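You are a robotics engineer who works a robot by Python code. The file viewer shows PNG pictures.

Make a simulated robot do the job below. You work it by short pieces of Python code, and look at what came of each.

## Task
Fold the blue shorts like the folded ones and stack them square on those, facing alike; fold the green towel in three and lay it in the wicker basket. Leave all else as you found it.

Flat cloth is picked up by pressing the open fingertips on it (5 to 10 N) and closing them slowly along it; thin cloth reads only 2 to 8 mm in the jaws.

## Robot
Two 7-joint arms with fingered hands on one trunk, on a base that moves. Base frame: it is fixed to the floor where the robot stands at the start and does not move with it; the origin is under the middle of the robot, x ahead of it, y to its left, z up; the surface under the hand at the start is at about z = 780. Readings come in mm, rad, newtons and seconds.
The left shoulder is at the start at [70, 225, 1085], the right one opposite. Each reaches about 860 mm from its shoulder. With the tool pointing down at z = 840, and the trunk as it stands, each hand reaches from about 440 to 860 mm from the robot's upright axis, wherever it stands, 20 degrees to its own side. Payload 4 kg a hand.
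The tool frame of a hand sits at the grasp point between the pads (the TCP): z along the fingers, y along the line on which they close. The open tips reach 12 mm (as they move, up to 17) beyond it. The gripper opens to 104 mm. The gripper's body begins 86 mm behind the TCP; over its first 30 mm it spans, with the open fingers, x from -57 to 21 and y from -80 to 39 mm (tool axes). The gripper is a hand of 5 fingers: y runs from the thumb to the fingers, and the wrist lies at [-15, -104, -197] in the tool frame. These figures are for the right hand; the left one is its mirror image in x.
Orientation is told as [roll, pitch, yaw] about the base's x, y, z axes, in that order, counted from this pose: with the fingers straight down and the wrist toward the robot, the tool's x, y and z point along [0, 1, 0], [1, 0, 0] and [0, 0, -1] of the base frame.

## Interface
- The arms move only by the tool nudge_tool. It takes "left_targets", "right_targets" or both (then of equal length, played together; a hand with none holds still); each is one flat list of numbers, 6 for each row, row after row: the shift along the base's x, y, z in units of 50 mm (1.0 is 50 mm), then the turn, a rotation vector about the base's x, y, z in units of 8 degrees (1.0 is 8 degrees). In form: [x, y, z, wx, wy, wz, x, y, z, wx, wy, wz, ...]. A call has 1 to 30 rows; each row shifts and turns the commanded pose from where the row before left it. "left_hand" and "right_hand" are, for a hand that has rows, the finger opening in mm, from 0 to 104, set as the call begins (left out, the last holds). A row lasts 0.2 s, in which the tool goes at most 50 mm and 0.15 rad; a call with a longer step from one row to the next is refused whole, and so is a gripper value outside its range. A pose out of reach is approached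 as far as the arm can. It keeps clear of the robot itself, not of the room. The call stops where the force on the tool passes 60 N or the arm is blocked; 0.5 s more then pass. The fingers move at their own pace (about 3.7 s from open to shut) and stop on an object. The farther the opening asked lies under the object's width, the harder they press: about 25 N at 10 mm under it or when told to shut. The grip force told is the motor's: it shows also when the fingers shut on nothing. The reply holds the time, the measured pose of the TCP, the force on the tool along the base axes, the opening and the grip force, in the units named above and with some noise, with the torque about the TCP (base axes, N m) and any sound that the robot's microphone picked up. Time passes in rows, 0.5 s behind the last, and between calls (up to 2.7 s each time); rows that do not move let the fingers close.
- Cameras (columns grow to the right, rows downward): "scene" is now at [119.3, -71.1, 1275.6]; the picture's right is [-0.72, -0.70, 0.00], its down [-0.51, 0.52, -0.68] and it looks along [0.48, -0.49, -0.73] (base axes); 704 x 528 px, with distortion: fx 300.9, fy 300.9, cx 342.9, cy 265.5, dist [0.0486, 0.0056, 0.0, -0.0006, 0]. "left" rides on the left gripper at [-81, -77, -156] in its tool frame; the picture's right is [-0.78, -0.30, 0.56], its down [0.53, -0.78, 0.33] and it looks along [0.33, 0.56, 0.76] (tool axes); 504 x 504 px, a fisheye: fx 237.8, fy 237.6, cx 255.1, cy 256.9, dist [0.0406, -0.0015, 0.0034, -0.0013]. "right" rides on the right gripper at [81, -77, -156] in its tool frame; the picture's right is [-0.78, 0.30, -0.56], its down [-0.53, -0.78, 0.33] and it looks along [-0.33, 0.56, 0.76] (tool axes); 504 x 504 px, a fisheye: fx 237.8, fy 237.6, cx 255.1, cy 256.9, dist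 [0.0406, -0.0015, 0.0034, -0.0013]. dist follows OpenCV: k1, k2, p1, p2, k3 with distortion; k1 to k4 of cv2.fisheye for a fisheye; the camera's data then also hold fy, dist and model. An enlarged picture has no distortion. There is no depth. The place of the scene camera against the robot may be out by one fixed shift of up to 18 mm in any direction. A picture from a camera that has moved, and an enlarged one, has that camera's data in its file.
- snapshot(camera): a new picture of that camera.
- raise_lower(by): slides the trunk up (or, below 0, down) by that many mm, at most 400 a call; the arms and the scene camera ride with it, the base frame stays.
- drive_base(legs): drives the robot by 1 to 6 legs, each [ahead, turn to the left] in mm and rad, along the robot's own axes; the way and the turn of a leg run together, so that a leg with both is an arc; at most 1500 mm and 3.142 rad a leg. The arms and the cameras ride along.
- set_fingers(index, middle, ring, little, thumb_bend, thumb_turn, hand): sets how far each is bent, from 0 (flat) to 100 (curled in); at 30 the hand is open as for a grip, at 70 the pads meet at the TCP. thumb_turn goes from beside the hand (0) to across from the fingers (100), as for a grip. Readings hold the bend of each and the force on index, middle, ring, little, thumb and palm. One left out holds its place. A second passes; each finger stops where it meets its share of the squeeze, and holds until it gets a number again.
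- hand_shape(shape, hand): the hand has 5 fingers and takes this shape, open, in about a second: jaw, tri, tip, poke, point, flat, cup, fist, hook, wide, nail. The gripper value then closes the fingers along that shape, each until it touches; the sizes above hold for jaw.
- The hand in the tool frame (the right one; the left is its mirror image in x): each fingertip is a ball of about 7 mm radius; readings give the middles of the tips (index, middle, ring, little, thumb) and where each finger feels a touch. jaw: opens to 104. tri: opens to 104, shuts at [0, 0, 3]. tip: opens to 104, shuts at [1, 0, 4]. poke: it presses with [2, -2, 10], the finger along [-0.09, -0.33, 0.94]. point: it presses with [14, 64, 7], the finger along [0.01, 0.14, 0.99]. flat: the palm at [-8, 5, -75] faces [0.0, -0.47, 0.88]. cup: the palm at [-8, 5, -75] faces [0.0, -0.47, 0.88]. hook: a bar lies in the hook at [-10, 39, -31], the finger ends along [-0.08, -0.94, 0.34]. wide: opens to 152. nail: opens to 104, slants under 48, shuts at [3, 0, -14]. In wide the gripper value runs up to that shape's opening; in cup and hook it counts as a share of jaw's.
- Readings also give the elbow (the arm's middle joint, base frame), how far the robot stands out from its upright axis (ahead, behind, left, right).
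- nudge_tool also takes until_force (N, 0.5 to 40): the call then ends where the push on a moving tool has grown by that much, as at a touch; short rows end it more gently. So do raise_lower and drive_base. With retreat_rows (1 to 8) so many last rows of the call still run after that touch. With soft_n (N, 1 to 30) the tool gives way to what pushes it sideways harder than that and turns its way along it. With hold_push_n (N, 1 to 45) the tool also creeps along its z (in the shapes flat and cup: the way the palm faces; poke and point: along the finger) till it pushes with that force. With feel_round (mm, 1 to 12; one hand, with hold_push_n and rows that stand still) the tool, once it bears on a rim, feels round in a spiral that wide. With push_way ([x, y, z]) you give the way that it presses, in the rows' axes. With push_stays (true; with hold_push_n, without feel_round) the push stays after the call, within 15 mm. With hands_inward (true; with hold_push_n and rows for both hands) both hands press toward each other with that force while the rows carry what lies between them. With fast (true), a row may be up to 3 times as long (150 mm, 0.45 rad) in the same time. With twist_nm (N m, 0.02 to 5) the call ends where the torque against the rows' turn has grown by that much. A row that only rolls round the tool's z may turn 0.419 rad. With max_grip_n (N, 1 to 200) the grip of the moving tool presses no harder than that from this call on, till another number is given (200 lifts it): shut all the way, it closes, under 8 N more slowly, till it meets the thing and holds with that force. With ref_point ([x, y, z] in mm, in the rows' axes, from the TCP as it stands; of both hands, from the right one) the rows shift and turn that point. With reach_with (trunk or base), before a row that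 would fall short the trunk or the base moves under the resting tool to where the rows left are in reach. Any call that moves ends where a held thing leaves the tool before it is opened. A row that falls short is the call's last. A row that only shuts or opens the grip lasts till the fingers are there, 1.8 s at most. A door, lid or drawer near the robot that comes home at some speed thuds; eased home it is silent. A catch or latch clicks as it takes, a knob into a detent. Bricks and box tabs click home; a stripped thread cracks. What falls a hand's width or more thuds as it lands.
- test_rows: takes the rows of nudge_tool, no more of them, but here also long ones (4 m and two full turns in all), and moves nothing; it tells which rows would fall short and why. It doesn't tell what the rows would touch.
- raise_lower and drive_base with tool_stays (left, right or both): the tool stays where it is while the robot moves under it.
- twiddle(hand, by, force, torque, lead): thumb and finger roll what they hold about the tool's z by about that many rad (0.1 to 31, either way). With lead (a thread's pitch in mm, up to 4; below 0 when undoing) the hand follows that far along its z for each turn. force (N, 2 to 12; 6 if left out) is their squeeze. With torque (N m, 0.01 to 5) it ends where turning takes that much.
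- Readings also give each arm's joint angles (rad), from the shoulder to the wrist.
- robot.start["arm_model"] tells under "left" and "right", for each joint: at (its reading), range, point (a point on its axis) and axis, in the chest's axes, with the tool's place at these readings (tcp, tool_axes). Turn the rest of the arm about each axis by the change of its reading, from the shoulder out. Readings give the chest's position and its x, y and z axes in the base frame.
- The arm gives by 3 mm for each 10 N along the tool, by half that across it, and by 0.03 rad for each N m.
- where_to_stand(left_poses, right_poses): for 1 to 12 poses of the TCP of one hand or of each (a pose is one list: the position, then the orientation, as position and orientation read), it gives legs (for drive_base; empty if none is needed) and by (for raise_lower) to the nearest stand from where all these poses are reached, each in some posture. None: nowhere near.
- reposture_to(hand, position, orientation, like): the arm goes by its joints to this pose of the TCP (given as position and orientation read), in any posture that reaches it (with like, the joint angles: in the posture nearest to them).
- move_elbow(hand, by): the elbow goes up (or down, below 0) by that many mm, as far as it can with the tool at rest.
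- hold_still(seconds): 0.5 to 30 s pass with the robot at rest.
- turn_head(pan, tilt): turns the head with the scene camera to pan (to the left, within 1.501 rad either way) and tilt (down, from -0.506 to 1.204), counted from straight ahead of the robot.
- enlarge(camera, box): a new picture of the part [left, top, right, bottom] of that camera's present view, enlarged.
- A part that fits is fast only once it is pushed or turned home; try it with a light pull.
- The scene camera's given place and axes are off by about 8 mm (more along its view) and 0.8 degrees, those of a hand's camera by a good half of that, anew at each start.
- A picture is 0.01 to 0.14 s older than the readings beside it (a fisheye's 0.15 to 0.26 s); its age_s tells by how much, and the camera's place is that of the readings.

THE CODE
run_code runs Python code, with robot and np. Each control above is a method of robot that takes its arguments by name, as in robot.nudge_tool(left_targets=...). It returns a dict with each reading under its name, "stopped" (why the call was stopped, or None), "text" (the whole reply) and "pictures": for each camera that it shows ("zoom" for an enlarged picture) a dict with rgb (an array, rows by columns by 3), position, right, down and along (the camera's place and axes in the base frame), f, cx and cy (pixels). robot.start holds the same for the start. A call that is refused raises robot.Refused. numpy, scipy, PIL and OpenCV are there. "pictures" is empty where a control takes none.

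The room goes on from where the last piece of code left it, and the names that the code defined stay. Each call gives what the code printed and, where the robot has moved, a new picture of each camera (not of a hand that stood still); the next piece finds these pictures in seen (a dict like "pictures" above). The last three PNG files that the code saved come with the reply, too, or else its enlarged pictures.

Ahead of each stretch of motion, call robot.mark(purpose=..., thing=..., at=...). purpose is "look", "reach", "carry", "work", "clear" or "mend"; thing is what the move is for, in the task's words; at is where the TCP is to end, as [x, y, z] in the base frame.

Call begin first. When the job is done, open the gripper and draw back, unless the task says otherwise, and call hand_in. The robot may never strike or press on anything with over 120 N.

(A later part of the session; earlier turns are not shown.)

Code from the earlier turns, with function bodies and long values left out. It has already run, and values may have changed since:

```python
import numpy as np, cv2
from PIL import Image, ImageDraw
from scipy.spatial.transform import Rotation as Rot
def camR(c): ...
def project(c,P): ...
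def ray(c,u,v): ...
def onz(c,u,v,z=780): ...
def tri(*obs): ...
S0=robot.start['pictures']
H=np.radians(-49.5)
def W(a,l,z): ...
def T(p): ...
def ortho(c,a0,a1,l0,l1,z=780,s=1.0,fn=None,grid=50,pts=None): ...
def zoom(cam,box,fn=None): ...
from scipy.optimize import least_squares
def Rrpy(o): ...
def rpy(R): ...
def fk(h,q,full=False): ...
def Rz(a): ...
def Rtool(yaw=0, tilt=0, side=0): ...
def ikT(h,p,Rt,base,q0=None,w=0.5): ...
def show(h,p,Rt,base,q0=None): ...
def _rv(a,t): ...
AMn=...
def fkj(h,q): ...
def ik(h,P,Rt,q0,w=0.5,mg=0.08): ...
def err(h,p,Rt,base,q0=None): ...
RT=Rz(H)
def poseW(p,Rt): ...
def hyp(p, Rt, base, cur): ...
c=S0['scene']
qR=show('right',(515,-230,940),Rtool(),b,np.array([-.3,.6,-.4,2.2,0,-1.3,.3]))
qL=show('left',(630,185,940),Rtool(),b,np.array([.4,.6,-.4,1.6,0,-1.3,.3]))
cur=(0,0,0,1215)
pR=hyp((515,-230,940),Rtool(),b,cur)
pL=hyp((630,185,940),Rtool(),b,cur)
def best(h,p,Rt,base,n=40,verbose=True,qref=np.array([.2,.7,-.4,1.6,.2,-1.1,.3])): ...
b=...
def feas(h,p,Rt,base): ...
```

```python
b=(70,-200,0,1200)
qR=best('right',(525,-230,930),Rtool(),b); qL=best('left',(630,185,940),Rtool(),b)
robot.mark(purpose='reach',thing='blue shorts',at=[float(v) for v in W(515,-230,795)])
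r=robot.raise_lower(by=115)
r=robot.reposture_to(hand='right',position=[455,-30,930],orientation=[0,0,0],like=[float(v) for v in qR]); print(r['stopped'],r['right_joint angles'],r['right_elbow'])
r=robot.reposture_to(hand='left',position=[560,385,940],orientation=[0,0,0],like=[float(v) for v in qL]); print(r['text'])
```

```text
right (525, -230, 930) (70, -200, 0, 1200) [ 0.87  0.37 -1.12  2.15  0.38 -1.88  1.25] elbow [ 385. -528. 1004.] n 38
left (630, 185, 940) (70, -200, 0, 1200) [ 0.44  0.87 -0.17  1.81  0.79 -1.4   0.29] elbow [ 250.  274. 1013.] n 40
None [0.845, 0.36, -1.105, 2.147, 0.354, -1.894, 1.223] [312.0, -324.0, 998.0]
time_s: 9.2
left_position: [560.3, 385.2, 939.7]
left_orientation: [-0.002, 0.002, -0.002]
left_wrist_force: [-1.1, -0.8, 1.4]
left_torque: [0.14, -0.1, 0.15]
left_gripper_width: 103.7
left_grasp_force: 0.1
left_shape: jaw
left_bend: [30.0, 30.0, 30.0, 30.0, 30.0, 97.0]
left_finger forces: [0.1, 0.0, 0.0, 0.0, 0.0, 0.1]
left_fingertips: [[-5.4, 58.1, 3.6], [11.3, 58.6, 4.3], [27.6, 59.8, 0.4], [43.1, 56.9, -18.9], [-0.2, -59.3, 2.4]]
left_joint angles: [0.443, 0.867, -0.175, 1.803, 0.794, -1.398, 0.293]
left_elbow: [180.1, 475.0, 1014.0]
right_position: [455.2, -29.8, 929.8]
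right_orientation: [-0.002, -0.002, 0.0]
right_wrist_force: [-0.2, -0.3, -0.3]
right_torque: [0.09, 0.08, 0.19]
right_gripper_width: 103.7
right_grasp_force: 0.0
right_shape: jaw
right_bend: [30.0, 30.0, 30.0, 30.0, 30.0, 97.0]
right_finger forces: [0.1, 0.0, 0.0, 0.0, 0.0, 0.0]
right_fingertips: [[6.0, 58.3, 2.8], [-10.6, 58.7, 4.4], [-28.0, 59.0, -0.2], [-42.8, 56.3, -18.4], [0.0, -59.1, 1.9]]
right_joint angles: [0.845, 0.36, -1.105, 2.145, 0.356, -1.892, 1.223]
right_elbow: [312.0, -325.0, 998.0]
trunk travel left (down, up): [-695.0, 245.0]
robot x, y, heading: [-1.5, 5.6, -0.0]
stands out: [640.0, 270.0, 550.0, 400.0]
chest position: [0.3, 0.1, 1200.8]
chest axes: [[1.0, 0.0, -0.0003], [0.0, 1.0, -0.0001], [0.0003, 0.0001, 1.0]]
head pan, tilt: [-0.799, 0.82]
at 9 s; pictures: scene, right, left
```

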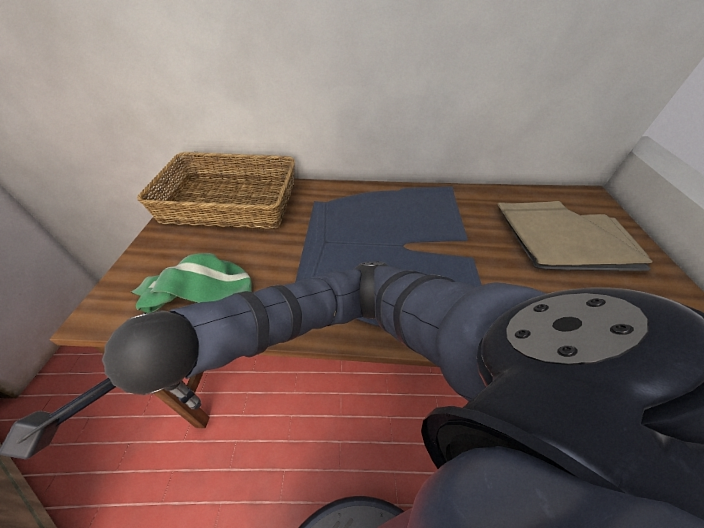

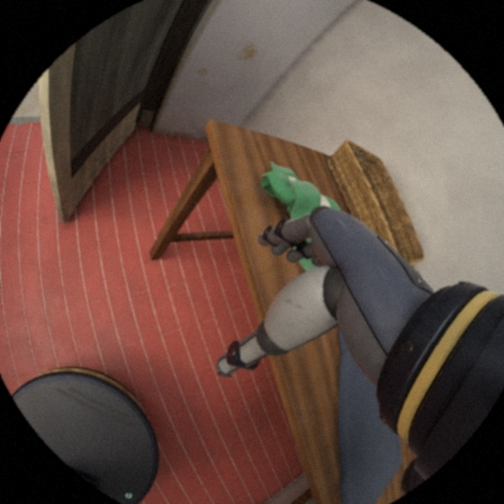

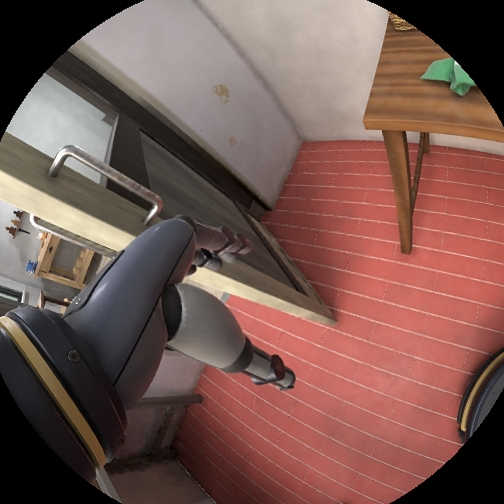

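```python
S1=dict(seen)
for uv in [(335,320),(330,310),(250,215)]: print('door L',T(onz(S1['left'],*uv,z=10)).round())
for uv in [(65,222),(75,205),(137,125)]: print('door R',T(onz(S1['right'],*uv,z=10)).round())
for z in (950,1000,1050): print(z,[T(onz(S1['left'],*uv,z=z)).round() for uv in [(160,203),(148,222),(65,150),(52,175)]])
print(T(S1['left']['position']))
Z1=zoom('scene',[485,175,665,285],'a.png')
ortho(Z1,650,1150,-850,-350,z=805,s=1.6,fn='b.png')
Z1s=zoom('scene',[290,170,500,300])
ortho(Z1s,650,1150,-350,300,z=783,s=1.5,fn='c.png')
```

```text
door L [ 74. 885.  10.]
door L [108. 927.  10.]
door L [ 492. 1660.   10.]
door R [ 80. 884.  10.]
door R [128. 970.  10.]
door R [ 471. 1552.   10.]
950 [array([134., 893., 950.]), array([101., 902., 950.]), array([ -885., -5918.,   950.]), array([ -270., -6803.,   950.])]
1000 [array([ 116.,  780., 1000.]), array([  94.,  786., 1000.]), array([ -551., -3679.,  1000.]), array([ -148., -4259.,  1000.])]
1050 [array([  98.,  666., 1050.]), array([  88.,  669., 1050.]), array([ -217., -1441.,  1050.]), array([  -27., -1715.,  1050.])]
[  81.52  564.77 1094.8 ]
at 9 s; pictures: a.png, b.png, c.png
```

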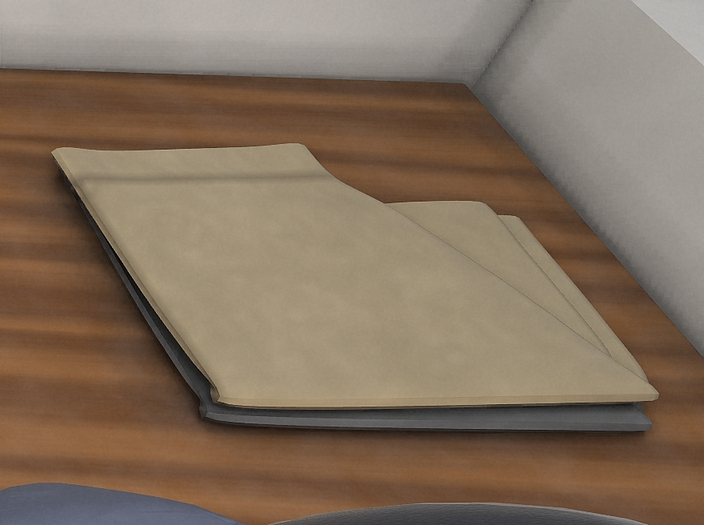

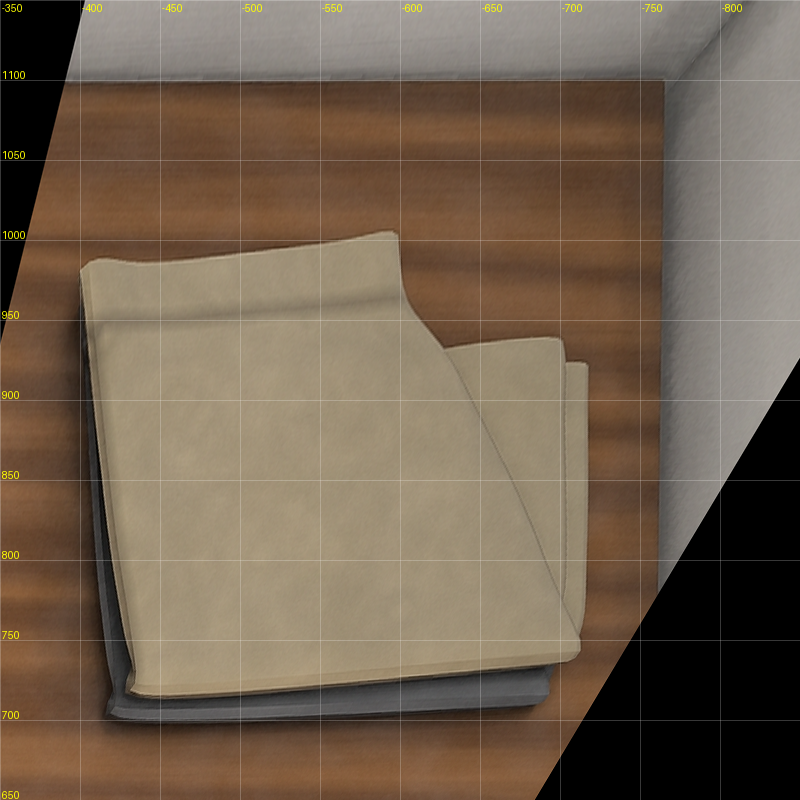

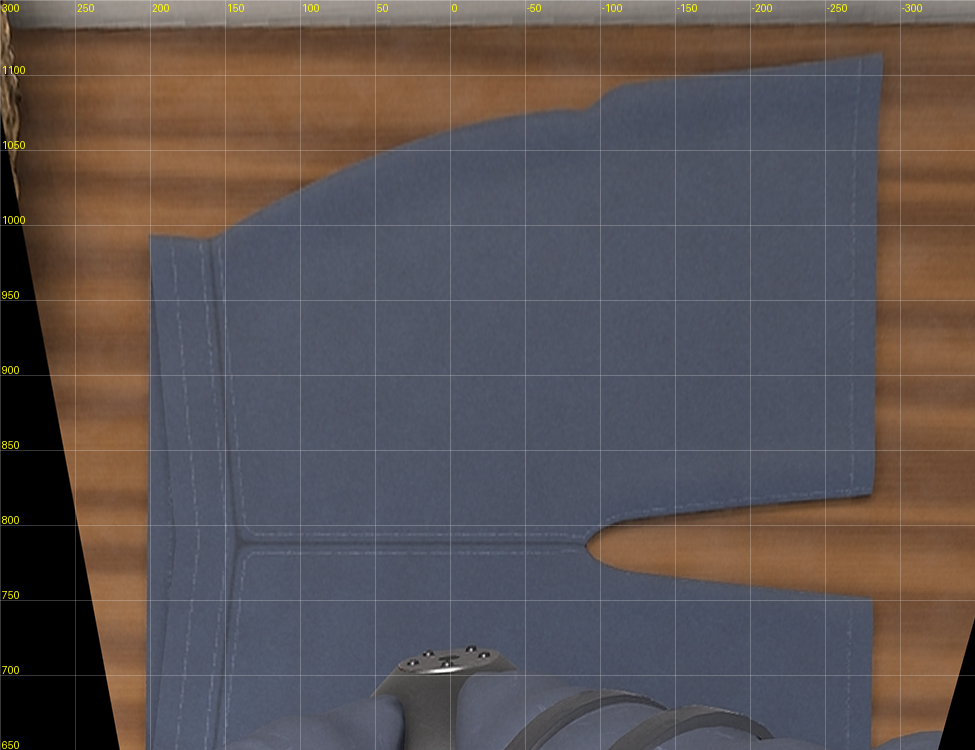

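```python
robot.mark(purpose='reach',thing='blue shorts',at=[float(v) for v in W(515,-230,795)])
robot.turn_head(pan=0.15,tilt=0.9)
r=robot.drive_base(legs=[[0,float(np.radians(-120.2))]]); print(r['text'])
```

```text
time_s: 16.1
left_position: [49.6, -677.8, 939.4]
left_orientation: [-0.002, 0.002, -2.101]
left_wrist_force: [-2.0, -0.7, -0.5]
left_torque: [0.06, -0.15, 0.15]
left_gripper_width: 103.7
left_grasp_force: 0.1
left_shape: jaw
left_bend: [30.0, 30.0, 30.0, 30.0, 30.0, 97.0]
left_finger forces: [0.0, 0.0, 0.0, 0.1, 0.0, 0.0]
left_fingertips: [[-5.4, 58.1, 3.6], [11.3, 58.6, 4.3], [27.6, 59.8, 0.4], [43.1, 56.9, -18.9], [-0.2, -59.3, 2.4]]
left_joint angles: [0.442, 0.869, -0.175, 1.805, 0.796, -1.398, 0.293]
left_elbow: [319.0, -395.0, 1014.0]
right_position: [-255.5, -378.1, 929.6]
right_orientation: [-0.002, -0.002, -2.101]
right_wrist_force: [1.4, 0.8, 0.8]
right_torque: [-0.12, 0.21, -0.13]
right_gripper_width: 103.7
right_grasp_force: 0.0
right_shape: jaw
right_bend: [30.0, 30.0, 30.0, 30.0, 30.0, 97.0]
right_finger forces: [0.1, 0.0, 0.0, 0.0, 0.0, 0.1]
right_fingertips: [[6.0, 58.3, 2.8], [-10.6, 58.7, 4.4], [-28.0, 59.0, -0.2], [-42.8, 56.3, -18.4], [0.0, -59.1, 1.9]]
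right_joint angles: [0.845, 0.36, -1.105, 2.143, 0.354, -1.89, 1.222]
right_elbow: [-437.0, -105.0, 998.0]
trunk travel left (down, up): [-696.0, 244.0]
robot x, y, heading: [1.7, 0.9, -2.106]
stands out: [640.0, 270.0, 550.0, 390.0]
chest position: [0.2, -0.3, 1200.8]
chest axes: [[-0.5057, -0.8627, -0.0001], [0.8627, -0.5057, -0.0002], [0.0001, -0.0002, 1.0]]
head pan, tilt: [0.152, 0.901]
at 16 s; pictures: scene, right, left
```

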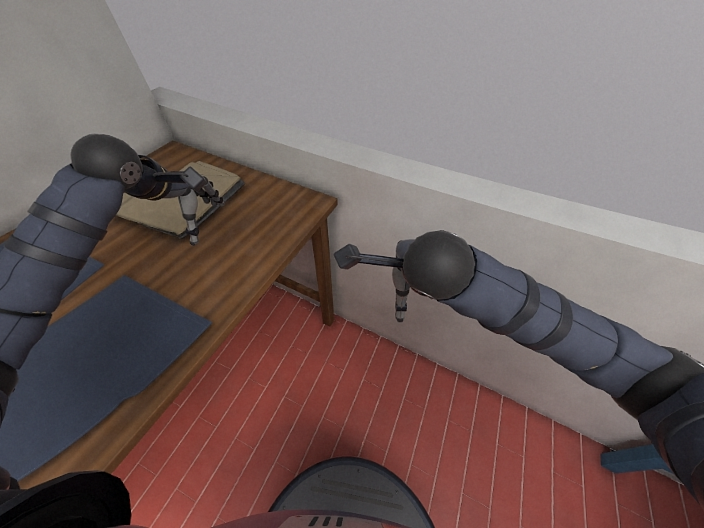

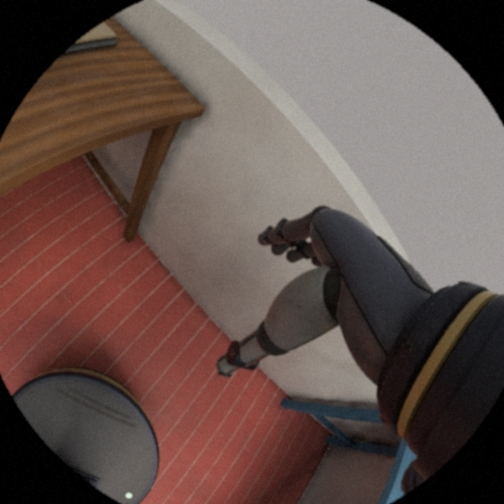

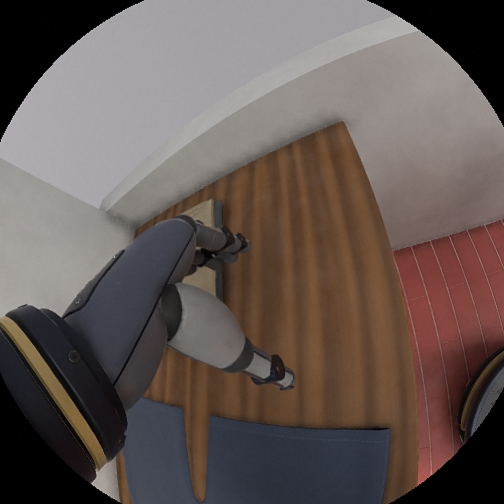

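```python
S2=dict(seen); c=S2['scene']
for uv in [(335,316),(450,365),(600,440),(603,462),(327,323)]: print(uv,T(onz(c,*uv,z=0)).round())
print('table corner',T(onz(c,338,199)).round(),T(onz(S2['right'],204,110)).round(),T(onz(S2['left'],344,123)).round())
c=S2['right']
for uv in [(283,403),(332,441)]: print(uv,T(onz(c,*uv,z=0)).round())
for z in (450,700): print([T(onz(c,*uv,z=z)).round() for uv in [(400,450),(385,500)]])
ortho(S2['left'],400,1150,-800,100,z=783,s=1.2,fn='a.png')
ortho(S2['scene'],400,1150,-800,100,z=783,s=1.2,fn='b.png')
print(T(S2['scene']['position']))
```

```text
(335, 316) [ 452. -786.    0.]
(450, 365) [-138. -812.    0.]
(600, 440) [-716. -801.    0.]
(603, 462) [-723. -725.   -0.]
(327, 323) [ 469. -732.   -0.]
table corner [ 419. -778.  780.] [ 429. -753.  780.] [ 433. -754.  780.]
(283, 403) [-714. -713.    0.]
(332, 441) [-1276.  -723.     0.]
[array([-1377.,  -769.,   450.]), array([-1426.,  -458.,   450.])]
[array([-767., -600.,  700.]), array([-796., -411.,  700.])]
[  60.21 -129.67 1383.5 ]
at 16 s; pictures: a.png, b.png
```

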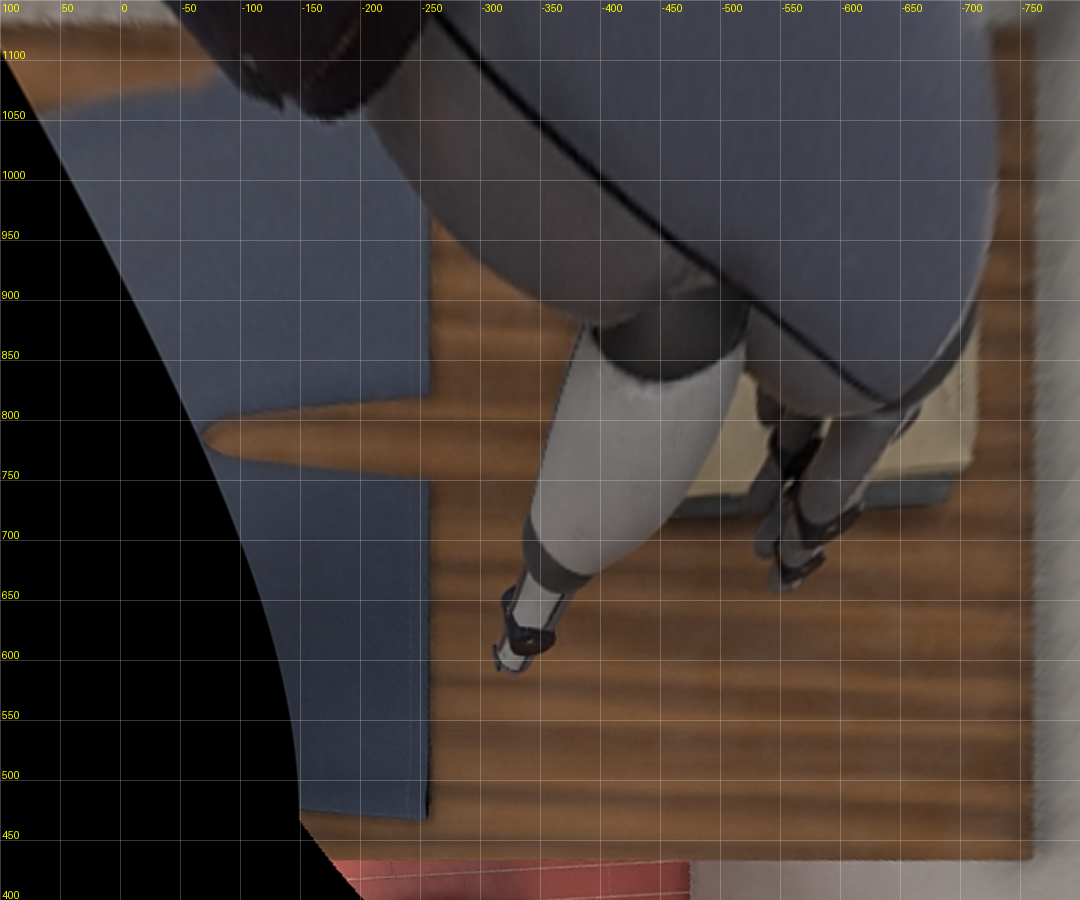

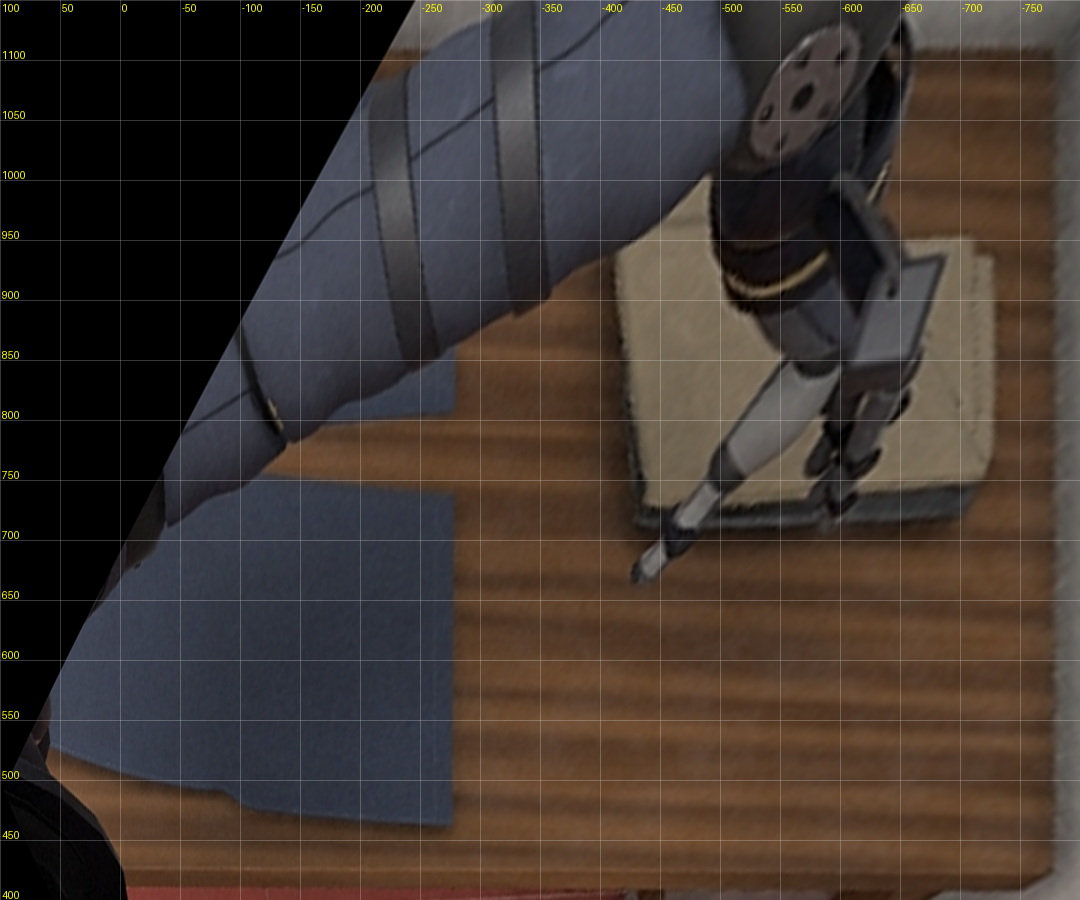

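```python
r=robot.drive_base(legs=[[205,0]]); print(r['stopped'],r['time_s'],T(r['chest position']))
S3={k:robot.snapshot(camera=k)['pictures'][k] for k in ('scene','left','right')}
Z3=zoom('scene',[40,120,300,315],'a.png')
Z3l=zoom('left',[100,150,330,380],'b.png')
ax=np.array(r['chest axes'][0]); hd=np.arctan2(ax[1],ax[0])
r=robot.drive_base(legs=[[0,float(H-hd)]]); print(r['text'])
```

```text
None 18.3 [  67.18 -192.96 1200.8 ]
time_s: 21.9
left_position: [552.5, -354.5, 939.2]
left_orientation: [-0.002, 0.002, -0.868]
left_wrist_force: [0.1, -0.9, 0.8]
left_torque: [0.12, 0.05, 0.13]
left_gripper_width: 103.7
left_grasp_force: 0.1
left_shape: jaw
left_bend: [30.0, 30.0, 30.0, 30.0, 30.0, 97.0]
left_finger forces: [0.1, 0.0, 0.0, 0.0, 0.0, 0.1]
left_fingertips: [[-5.4, 58.1, 3.6], [11.3, 58.6, 4.3], [27.6, 59.8, 0.4], [43.1, 56.9, -18.9], [-0.2, -59.3, 2.4]]
left_joint angles: [0.442, 0.867, -0.175, 1.803, 0.794, -1.396, 0.293]
left_elbow: [375.0, -7.0, 1014.0]
right_position: [168.9, -543.6, 929.6]
right_orientation: [-0.002, 0.0, -0.866]
right_wrist_force: [-0.2, 2.1, 0.9]
right_torque: [-0.21, -0.09, 0.08]
right_gripper_width: 103.7
right_grasp_force: 0.1
right_shape: jaw
right_bend: [30.0, 30.0, 30.0, 30.0, 30.0, 97.0]
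right_finger forces: [0.0, 0.0, 0.0, 0.1, 0.0, 0.0]
right_fingertips: [[6.0, 58.3, 2.8], [-10.6, 58.7, 4.4], [-28.0, 59.0, -0.2], [-42.8, 56.3, -18.4], [0.0, -59.1, 1.9]]
right_joint angles: [0.845, 0.36, -1.103, 2.143, 0.354, -1.89, 1.222]
right_elbow: [-149.0, -624.0, 998.0]
trunk travel left (down, up): [-696.0, 244.0]
robot x, y, heading: [-105.5, -177.9, -0.867]
stands out: [640.0, 270.0, 550.0, 400.0]
chest position: [-103.6, -177.3, 1200.8]
chest axes: [[0.6475, -0.7621, -0.0003], [0.7621, 0.6475, 0.0002], [0.0, -0.0003, 1.0]]
head pan, tilt: [0.152, 0.901]
at 22 s; pictures: scene, right, left, a.png, b.png
```

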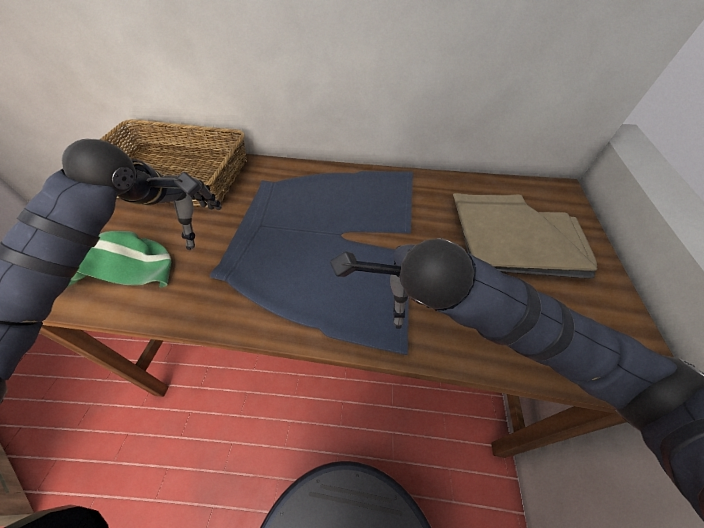

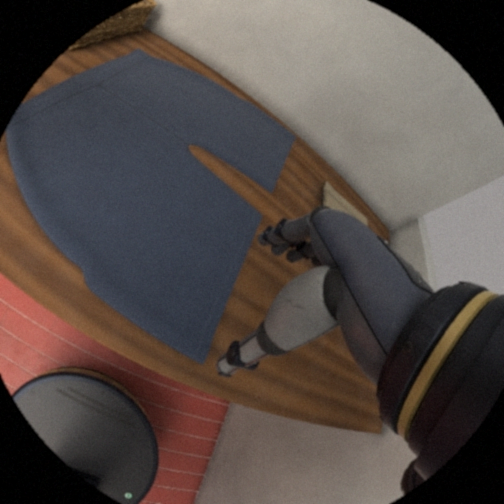

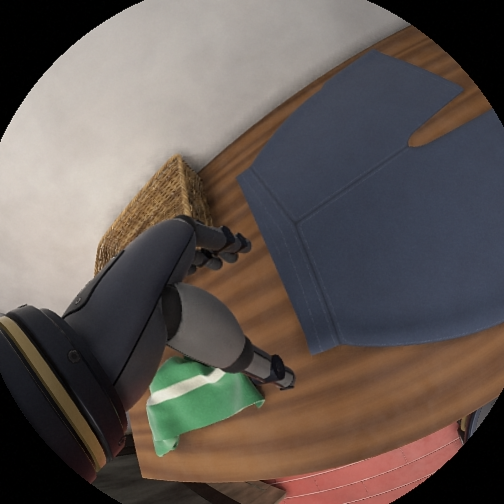

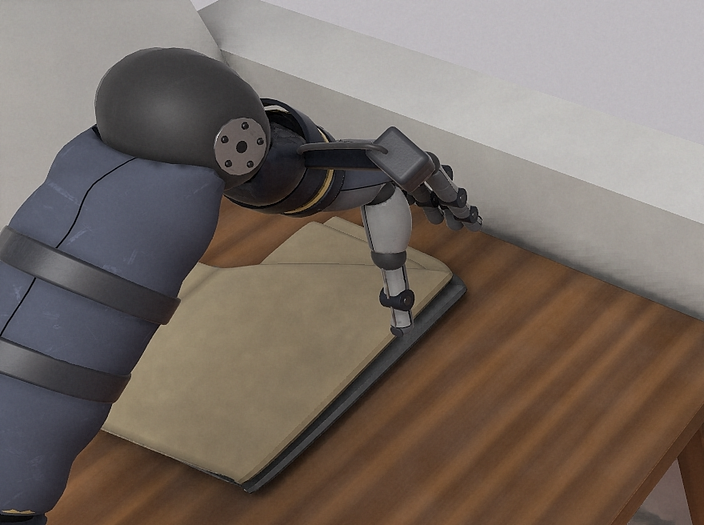

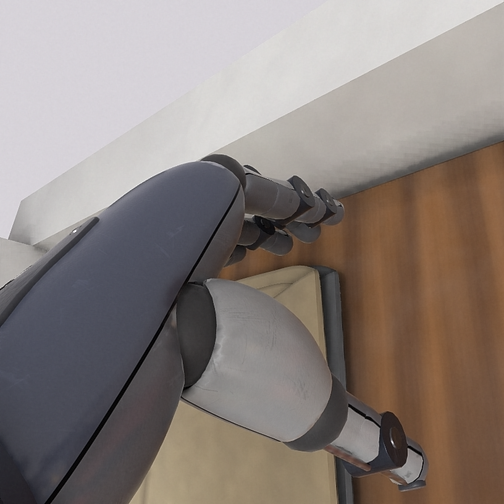

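```python
S4=dict(seen); R4=r
ortho(S4['left'],420,1150,-330,300,z=783,s=1.2,fn='a.png')
ortho(S4['right'],420,1150,-330,300,z=783,s=1.2,fn='b.png')
ortho(S4['scene'],420,1150,-330,300,z=783,s=1.2,fn='c.png')
Z4p=zoom('scene',[440,175,610,300])
for h in ('left','right'):
    Rt=Rrpy(r[h+'_orientation']); tips=np.array(r[h+'_fingertips'])@Rt.T+r[h+'_position']
    print(h,T(r[h+'_position']),project(S4[h],tips).round(1).tolist(),project(S4['scene'],tips).round(1).tolist())
```

```text
left [628.38 189.89 939.2 ] [[243.5, 243.4], [230.6, 252.9], [215.6, 259.6], [191.1, 264.1], [282.2, 370.3]] [[212.8, 205.4], [205.8, 204.7], [198.3, 202.2], [187.3, 195.2], [185.2, 243.2]]
right [ 523.05 -224.61  929.6 ] [[267.6, 242.7], [279.7, 252.5], [295.8, 260.2], [319.1, 264.5], [230.2, 369.9]] [[391.2, 265.5], [399.7, 266.8], [409.3, 266.3], [419.0, 262.3], [391.3, 319.5]]
at 22 s; pictures: a.png, b.png, c.png
```

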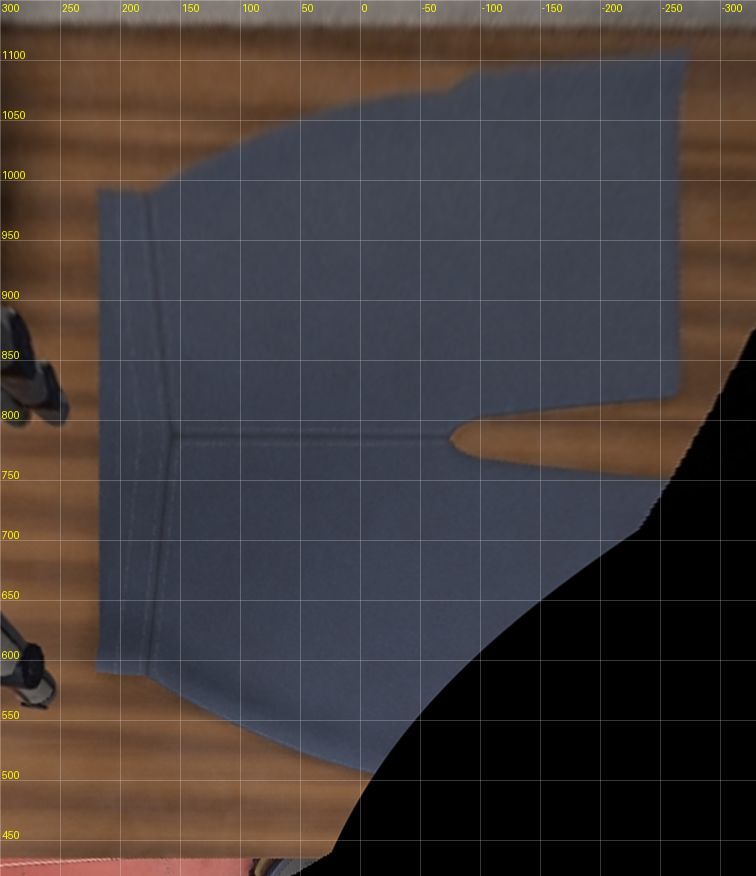

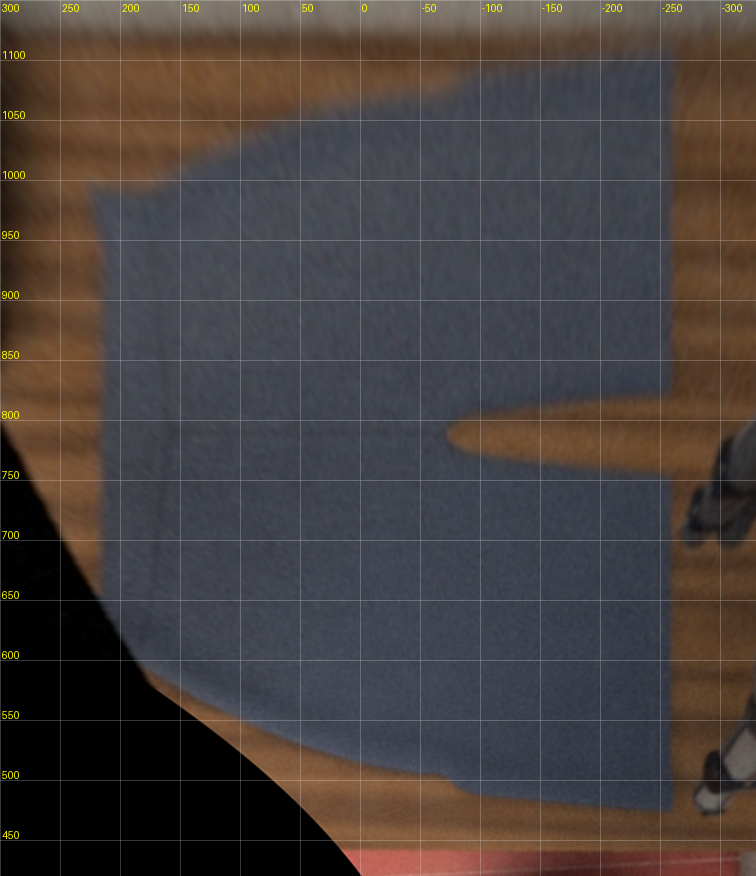

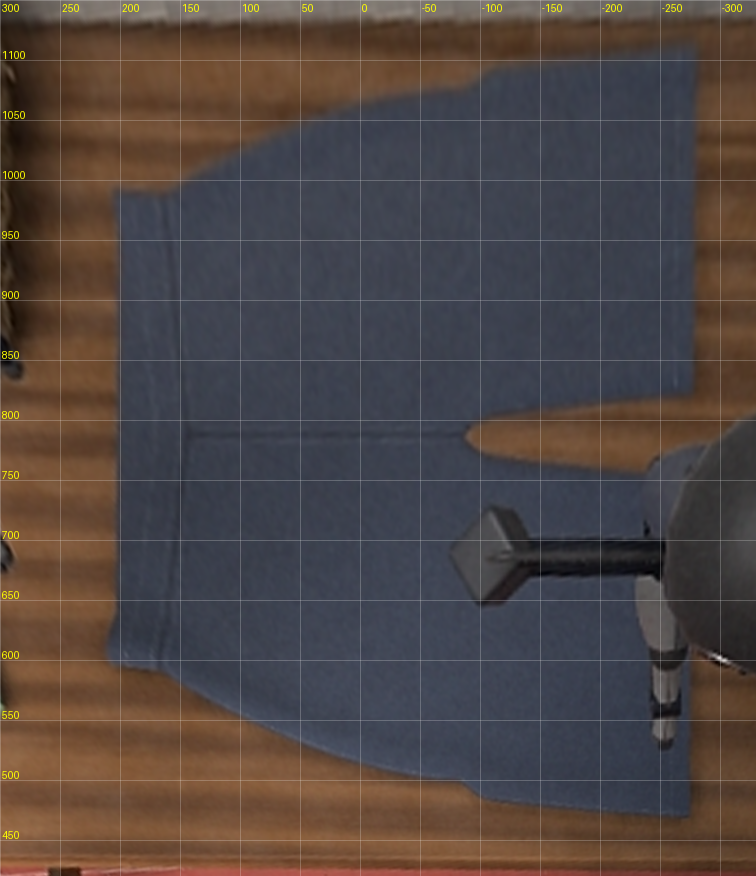

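```python
truth=dict(cr=(787,-73,783),wf=(992,219,783),hfo=(1108,-266,783),hif=(821,-262,783),hin=(752,-259,783),hno=(472,-259,783),bc=(787,158,783),tc=(434,-757,780))
obs=[(S4['scene'],H,dict(cr=(787,-87),wf=(992,205),hfo=(1111,-280),hif=(820,-277),hno=(469,-274),bc=(788,146))),
     (S2['scene'],-2.101,dict(hno=(462,-277),hin=(738,-277),hif=(807,-279),tc=(419,-778))),
     (S1['scene'],0,dict(cr=(786,-90),wf=(993,200),hfo=(1114,-288),hif=(820,-281),hin=(750,-281),bc=(787,142)))]
def corr(c,x):
    c=dict(c); R=camR(c); Rn=Rot.from_rotvec(x[3:6]).as_matrix()@R
    c['position']=np.array(c['position'])+R.T@x[:3]+x[6:9]; c['right'],c['down'],c['along']=Rn; return c
tipsobs=[]
Rr=R4
for h,uv in (('left',(190.5,245.5)),('right',(398.5,323.5))):
    Rt=Rrpy(Rr[h+'_orientation']); tipsobs.append(((np.array(Rr[h+'_fingertips'])@Rt.T+Rr[h+'_position'])[4],uv))
def res(x):
    o=[]
    for c,hd,d in obs:
        cc=corr(c,x)
        for k,(a,l) in d.items():
            o+=list((project(cc,W(*truth[k]))-project(c,W(a,l,truth[k][2])))/0.8)
    for p,uv in tipsobs: o+=list((project(corr(S4['scene'],x),p)-uv)/2)
    return np.r_[o,x[:3]/8,x[3:6]/0.012,x[6:9]/10]
s=least_squares(res,np.zeros(9)); XS=s.x; print(XS[:3],np.degrees(XS[3:6]),XS[6:],np.abs(res(XS)[:-9]).round(1))
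def cs(c): return corr(c,XS)
ortho(cs(Z4p),650,1100,-780,-350,z=805,s=2,fn='a.png')
ortho(cs(Z1),650,1100,-780,-350,z=805,s=2,fn='b.png')
Image.fromarray(Z4p['rgb']).save('c.png')
```

```text
[-1.09  4.55 -0.61] [ 0.06  0.46 -0.02] [13.07 -2.76 -1.33] [0.2 0.3 0.1 0.  1.4 0.  0.6 0.2 0.4 0.3 0.4 0.7 0.5 1.  0.5 0.2 0.3 0.6 0.6 0.2 0.1 0.2 1.1 0.  0.  0.3 0.3 0.4 1.3 0.5 0.3 0.2 0.1 0.4 0.3 0.6]
at 22 s; pictures: a.png, b.png, c.png
```

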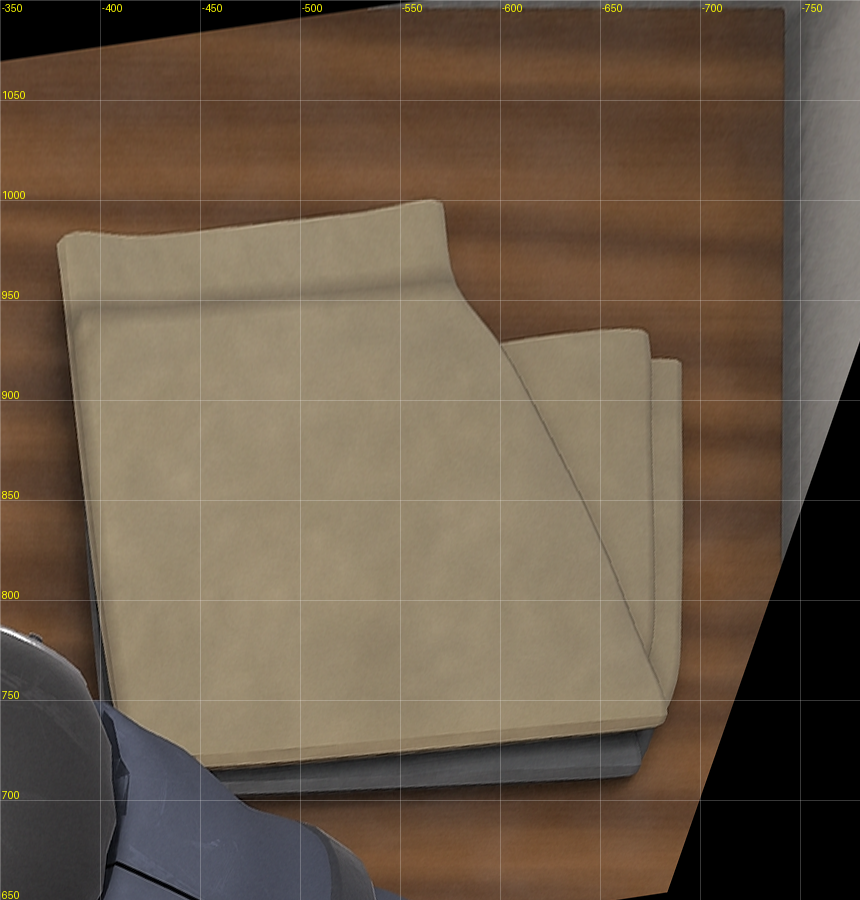

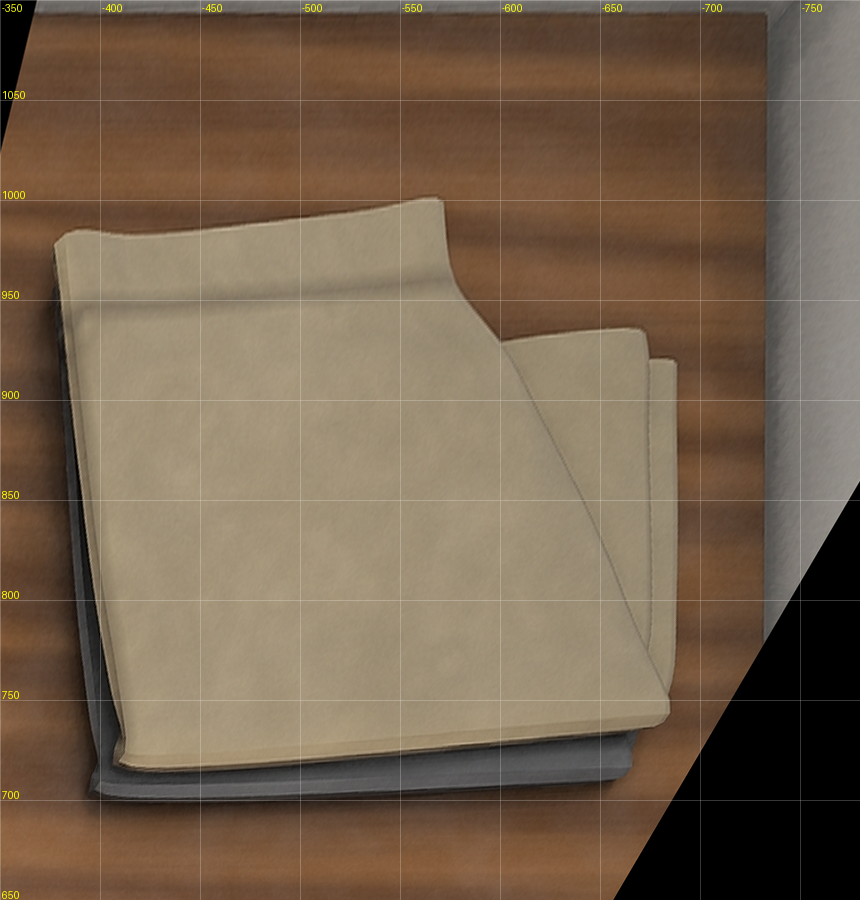

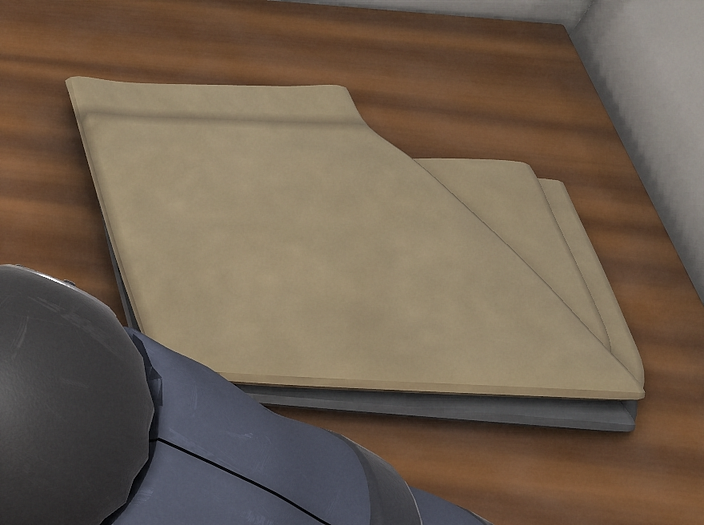

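```python
lib6=r'''
from scipy.interpolate import PchipInterpolator
from scipy.spatial.transform import Slerp
ST={}
def keep(r):
    if r and 'left_position' in r: ST['r']=r
    return r
def now(h):
    r=ST['r']; return T(r[h+'_position']), RT.T@Rrpy(r[h+'_orientation'])
def path(h,wps,n,ease=True,start=None):
    p0,R_0=now(h) if start is None else start
    P=np.array([p0]+[w[0] for w in wps],float); Rs=[R_0]+[w[1] for w in wps]
    if len(wps[0])>2: u=np.r_[0,[w[2] for w in wps]]
    else:
        d=np.linalg.norm(np.diff(P,axis=0),axis=1)+np.array([200*np.linalg.norm(Rot.from_matrix(Rs[i+1]@Rs[i].T).as_rotvec()) for i in range(len(wps))])+1e-3
        u=np.r_[0,np.cumsum(d)]
    u=u/u[-1]; t=np.linspace(0,1,n+1)
    if ease: t=0.5*t+0.5*(t*t*(3-2*t))
    return PchipInterpolator(u,P)(t), Slerp(u,Rot.from_matrix(Rs))(np.clip(t,0,1)).as_matrix()
def rows(PP,RR):
    out=[]
    for i in range(len(PP)-1):
        out+=list(RT@(PP[i+1]-PP[i])/50)+list(RT@Rot.from_matrix(RR[i+1]@RR[i].T).as_rotvec()/np.radians(8))
    return [float(v) for v in out]
def brief(r):
    s='t %.1f stopped %s chest %s\n'%(r['time_s'],r['stopped'],T(r['chest position']).round())
    for h in ('left','right'):
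        p=T(r[h+'_position']); o=np.degrees(rpy(RT.T@Rrpy(r[h+'_orientation'])))
        s+=' %s p %s o %s F %s w %.1f g %.1f ff %s elbow %s\n'%(h,p.round(1),o.round(),(RT.T@np.array(r[h+'_wrist_force'])).round(1),r[h+'_gripper_width'],r[h+'_grasp_force'],r[h+'_finger forces'],T(r[h+'_elbow']).round())
    extra=[l for l in r['text'].split('\n') if not (l.startswith(('left_','right_','time_s','trunk','robot x','stands','chest','head')))]
    print(s+' '.join(extra))
def mk(L=None,R=None,n=10,ease=True):
    kw={}
    if L: kw['left_targets']=rows(*path('left',L,n,ease))
    if R: kw['right_targets']=rows(*path('right',R,n,ease))
    return kw
def test(L=None,R=None,n=10,ease=True): print(robot.test_rows(**mk(L,R,n,ease))['text'])
def go(L=None,R=None,n=10,ease=True,**kw):
    r=keep(robot.nudge_tool(**mk(L,R,n,ease),**kw)); brief(r); return r
def still(n,hands='lr',dz=None,**kw):
    rw=[]
    for i in range(n): rw+=[0,0,(dz[i]/50 if dz is not None and i<len(dz) else 0),0,0,0]
    if 'l' in hands: kw['left_targets']=rw
    if 'r' in hands: kw['right_targets']=rw
    r=keep(robot.nudge_tool(**kw)); brief(r); return r
def mark(purpose,thing,p): robot.mark(purpose=purpose,thing=thing,at=[float(v) for v in W(*p)])
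def snap(k): return robot.snapshot(camera=k)['pictures'][k]
'''
open('lib6.py','w').write(lib6); exec(lib6); keep(R4)
mark('reach','blue shorts',(517,-228,800))
r=go(L=[((633,191,812),Rtool())],R=[((517,-228,810),Rtool())],n=8,left_hand=60,right_hand=60)
print(r['left_fingertips'],r['right_fingertips'])
```

```text
t 23.9 stopped None chest [  68. -193. 1201.]
 left p [632.6 190.9 811.8] o [-0.  0. -0.] F [ 0.8 -1.5  1.8] w 60.5 g 0.1 ff [0.0, 0.1, 0.0, 0.0, 0.1, 0.0] elbow [225. 257. 975.]
 right p [ 517.1 -227.7  810.1] o [-0.  0. -0.] F [-1.2  1.3  3.2] w 60.5 g 0.0 ff [0.1, 0.1, 0.0, 0.0, 0.0, 0.0] elbow [ 330. -539.  962.]
left joints allow a turn about the tool's z of: [2.094, -2.967] right joints allow a turn about the tool's z of: [0.524, -4.363]
[[-5.8, 36.9, 3.5], [11.5, 37.7, 4.2], [26.5, 38.1, -0.4], [42.8, 39.7, -11.7], [0.0, -38.2, 2.7]] [[5.6, 36.5, 4.3], [-11.4, 36.9, 4.4], [-26.9, 37.5, -0.1], [-42.8, 39.6, -11.4], [0.4, -38.4, 3.0]]
at 24 s; pictures: scene, right, left
```

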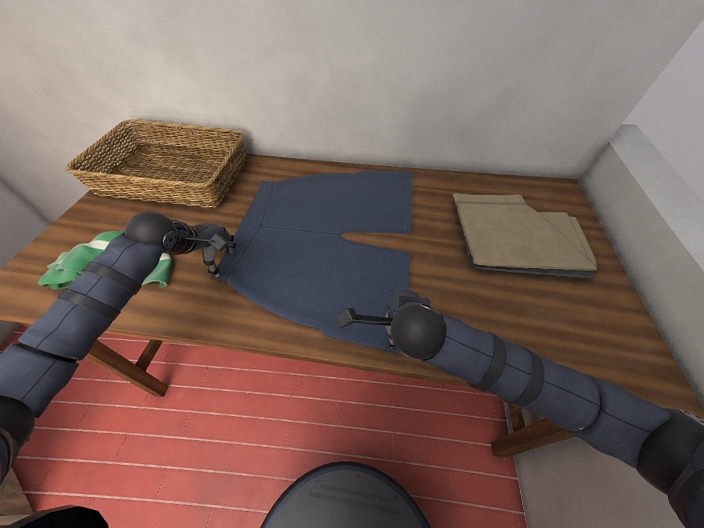

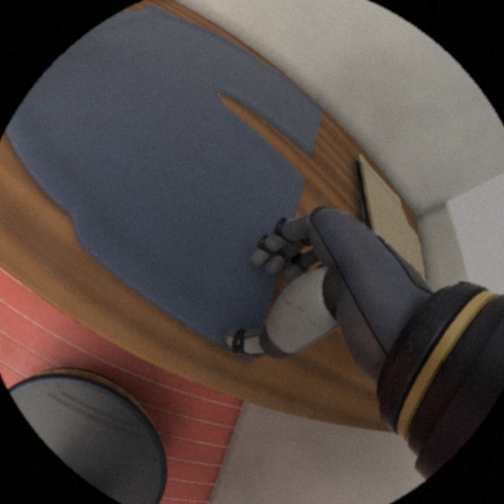

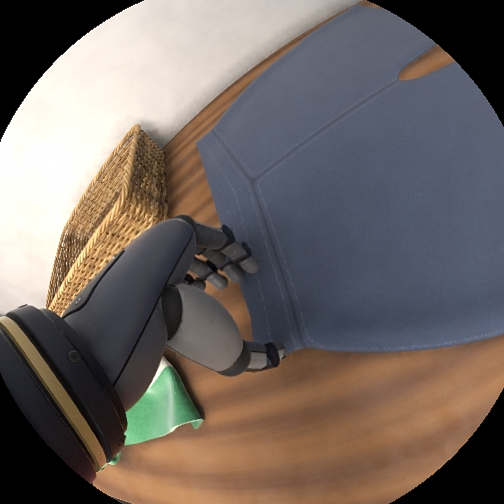

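```python
def tips(h):
    r=ST['r']; return np.array([T(p) for p in np.array(r[h+'_fingertips'])@Rrpy(r[h+'_orientation']).T+r[h+'_position']])
zl=zoom('left',[170,200,370,400]); zr=zoom('right',[150,200,350,400])
ortho(zl,550,720,100,270,z=785,s=4,fn='a.png',pts=tips('left'))
ortho(zr,430,600,-310,-140,z=783,s=4,fn='b.png',pts=tips('right'))
```

```text
at 24 s; pictures: a.png, b.png
```

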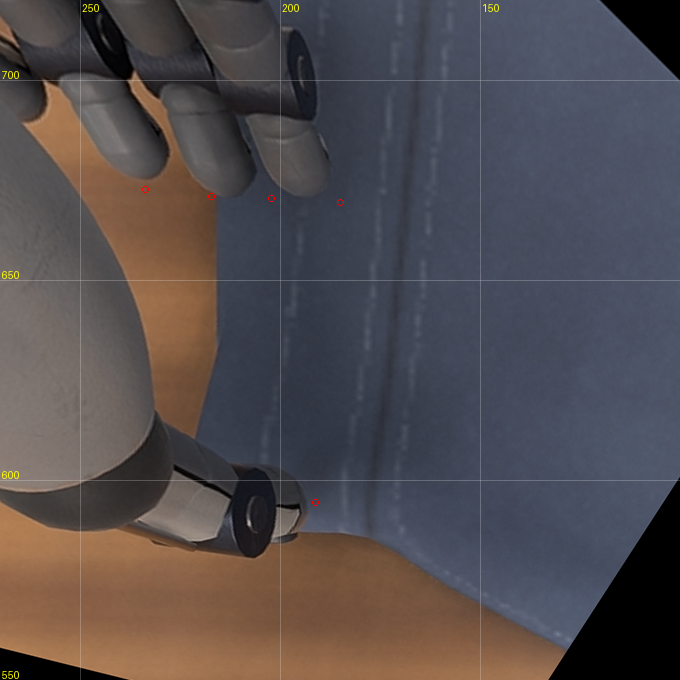

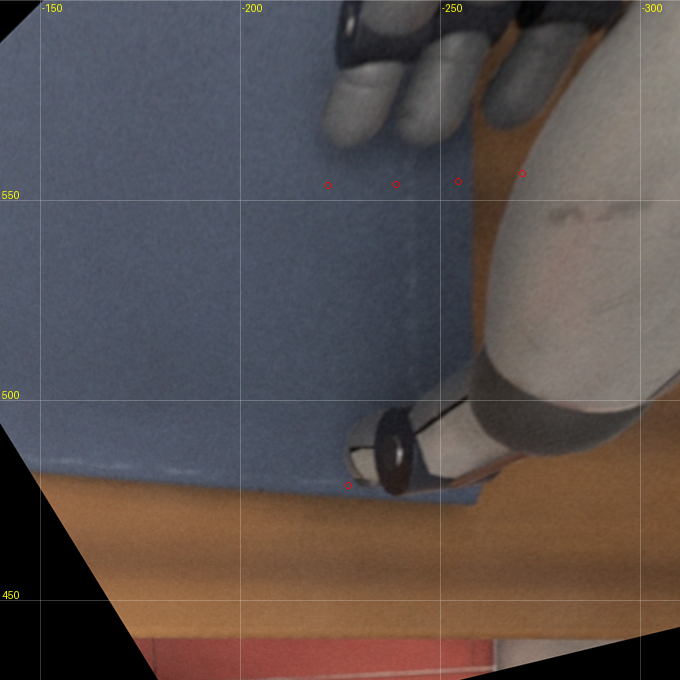

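```python
r=go(L=[((633,189,799),Rtool(0,1.5))],R=[((519,-228,798),Rtool(0,1.5))],n=3)
r=still(7,hold_push_n=7)
```

```text
t 25.0 stopped None chest [  67. -193. 1201.]
 left p [633.  189.  799.6] o [ 0. -1.  0.] F [-0.2 -0.4  2. ] w 60.5 g 0.1 ff [0.1, 0.1, 0.0, 0.1, 0.1, 0.1] elbow [218. 253. 969.]
 right p [ 518.8 -228.5  797.6] o [ 0. -1.  0.] F [-0.7  0.2  0.4] w 60.5 g 0.0 ff [0.0, 0.0, 0.0, 0.1, 0.1, 0.0] elbow [ 325. -542.  959.]
left joints allow a turn about the tool's z of: [2.094, -2.967] right joints allow a turn about the tool's z of: [0.698, -4.363]
t 26.9 stopped None chest [  66. -194. 1201.]
 left p [633.3 189.  793.9] o [ 0. -2.  0.] F [ 0.  -0.1  5.5] w 59.3 g 0.1 ff [0.0, 0.0, 0.0, 0.1, 0.0, 0.0] elbow [217. 251. 967.]
 right p [ 519.1 -228.1  793.5] o [ 0. -1.  0.] F [-1.4 -0.8  6.9] w 59.8 g 0.0 ff [0.0, 0.0, 0.0, 0.0, 0.1, 0.0] elbow [ 323. -541.  957.]
left joints allow a turn about the tool's z of: [2.094, -2.967] right joints allow a turn about the tool's z of: [0.698, -4.363]
at 27 s; pictures: scene, right, left
```

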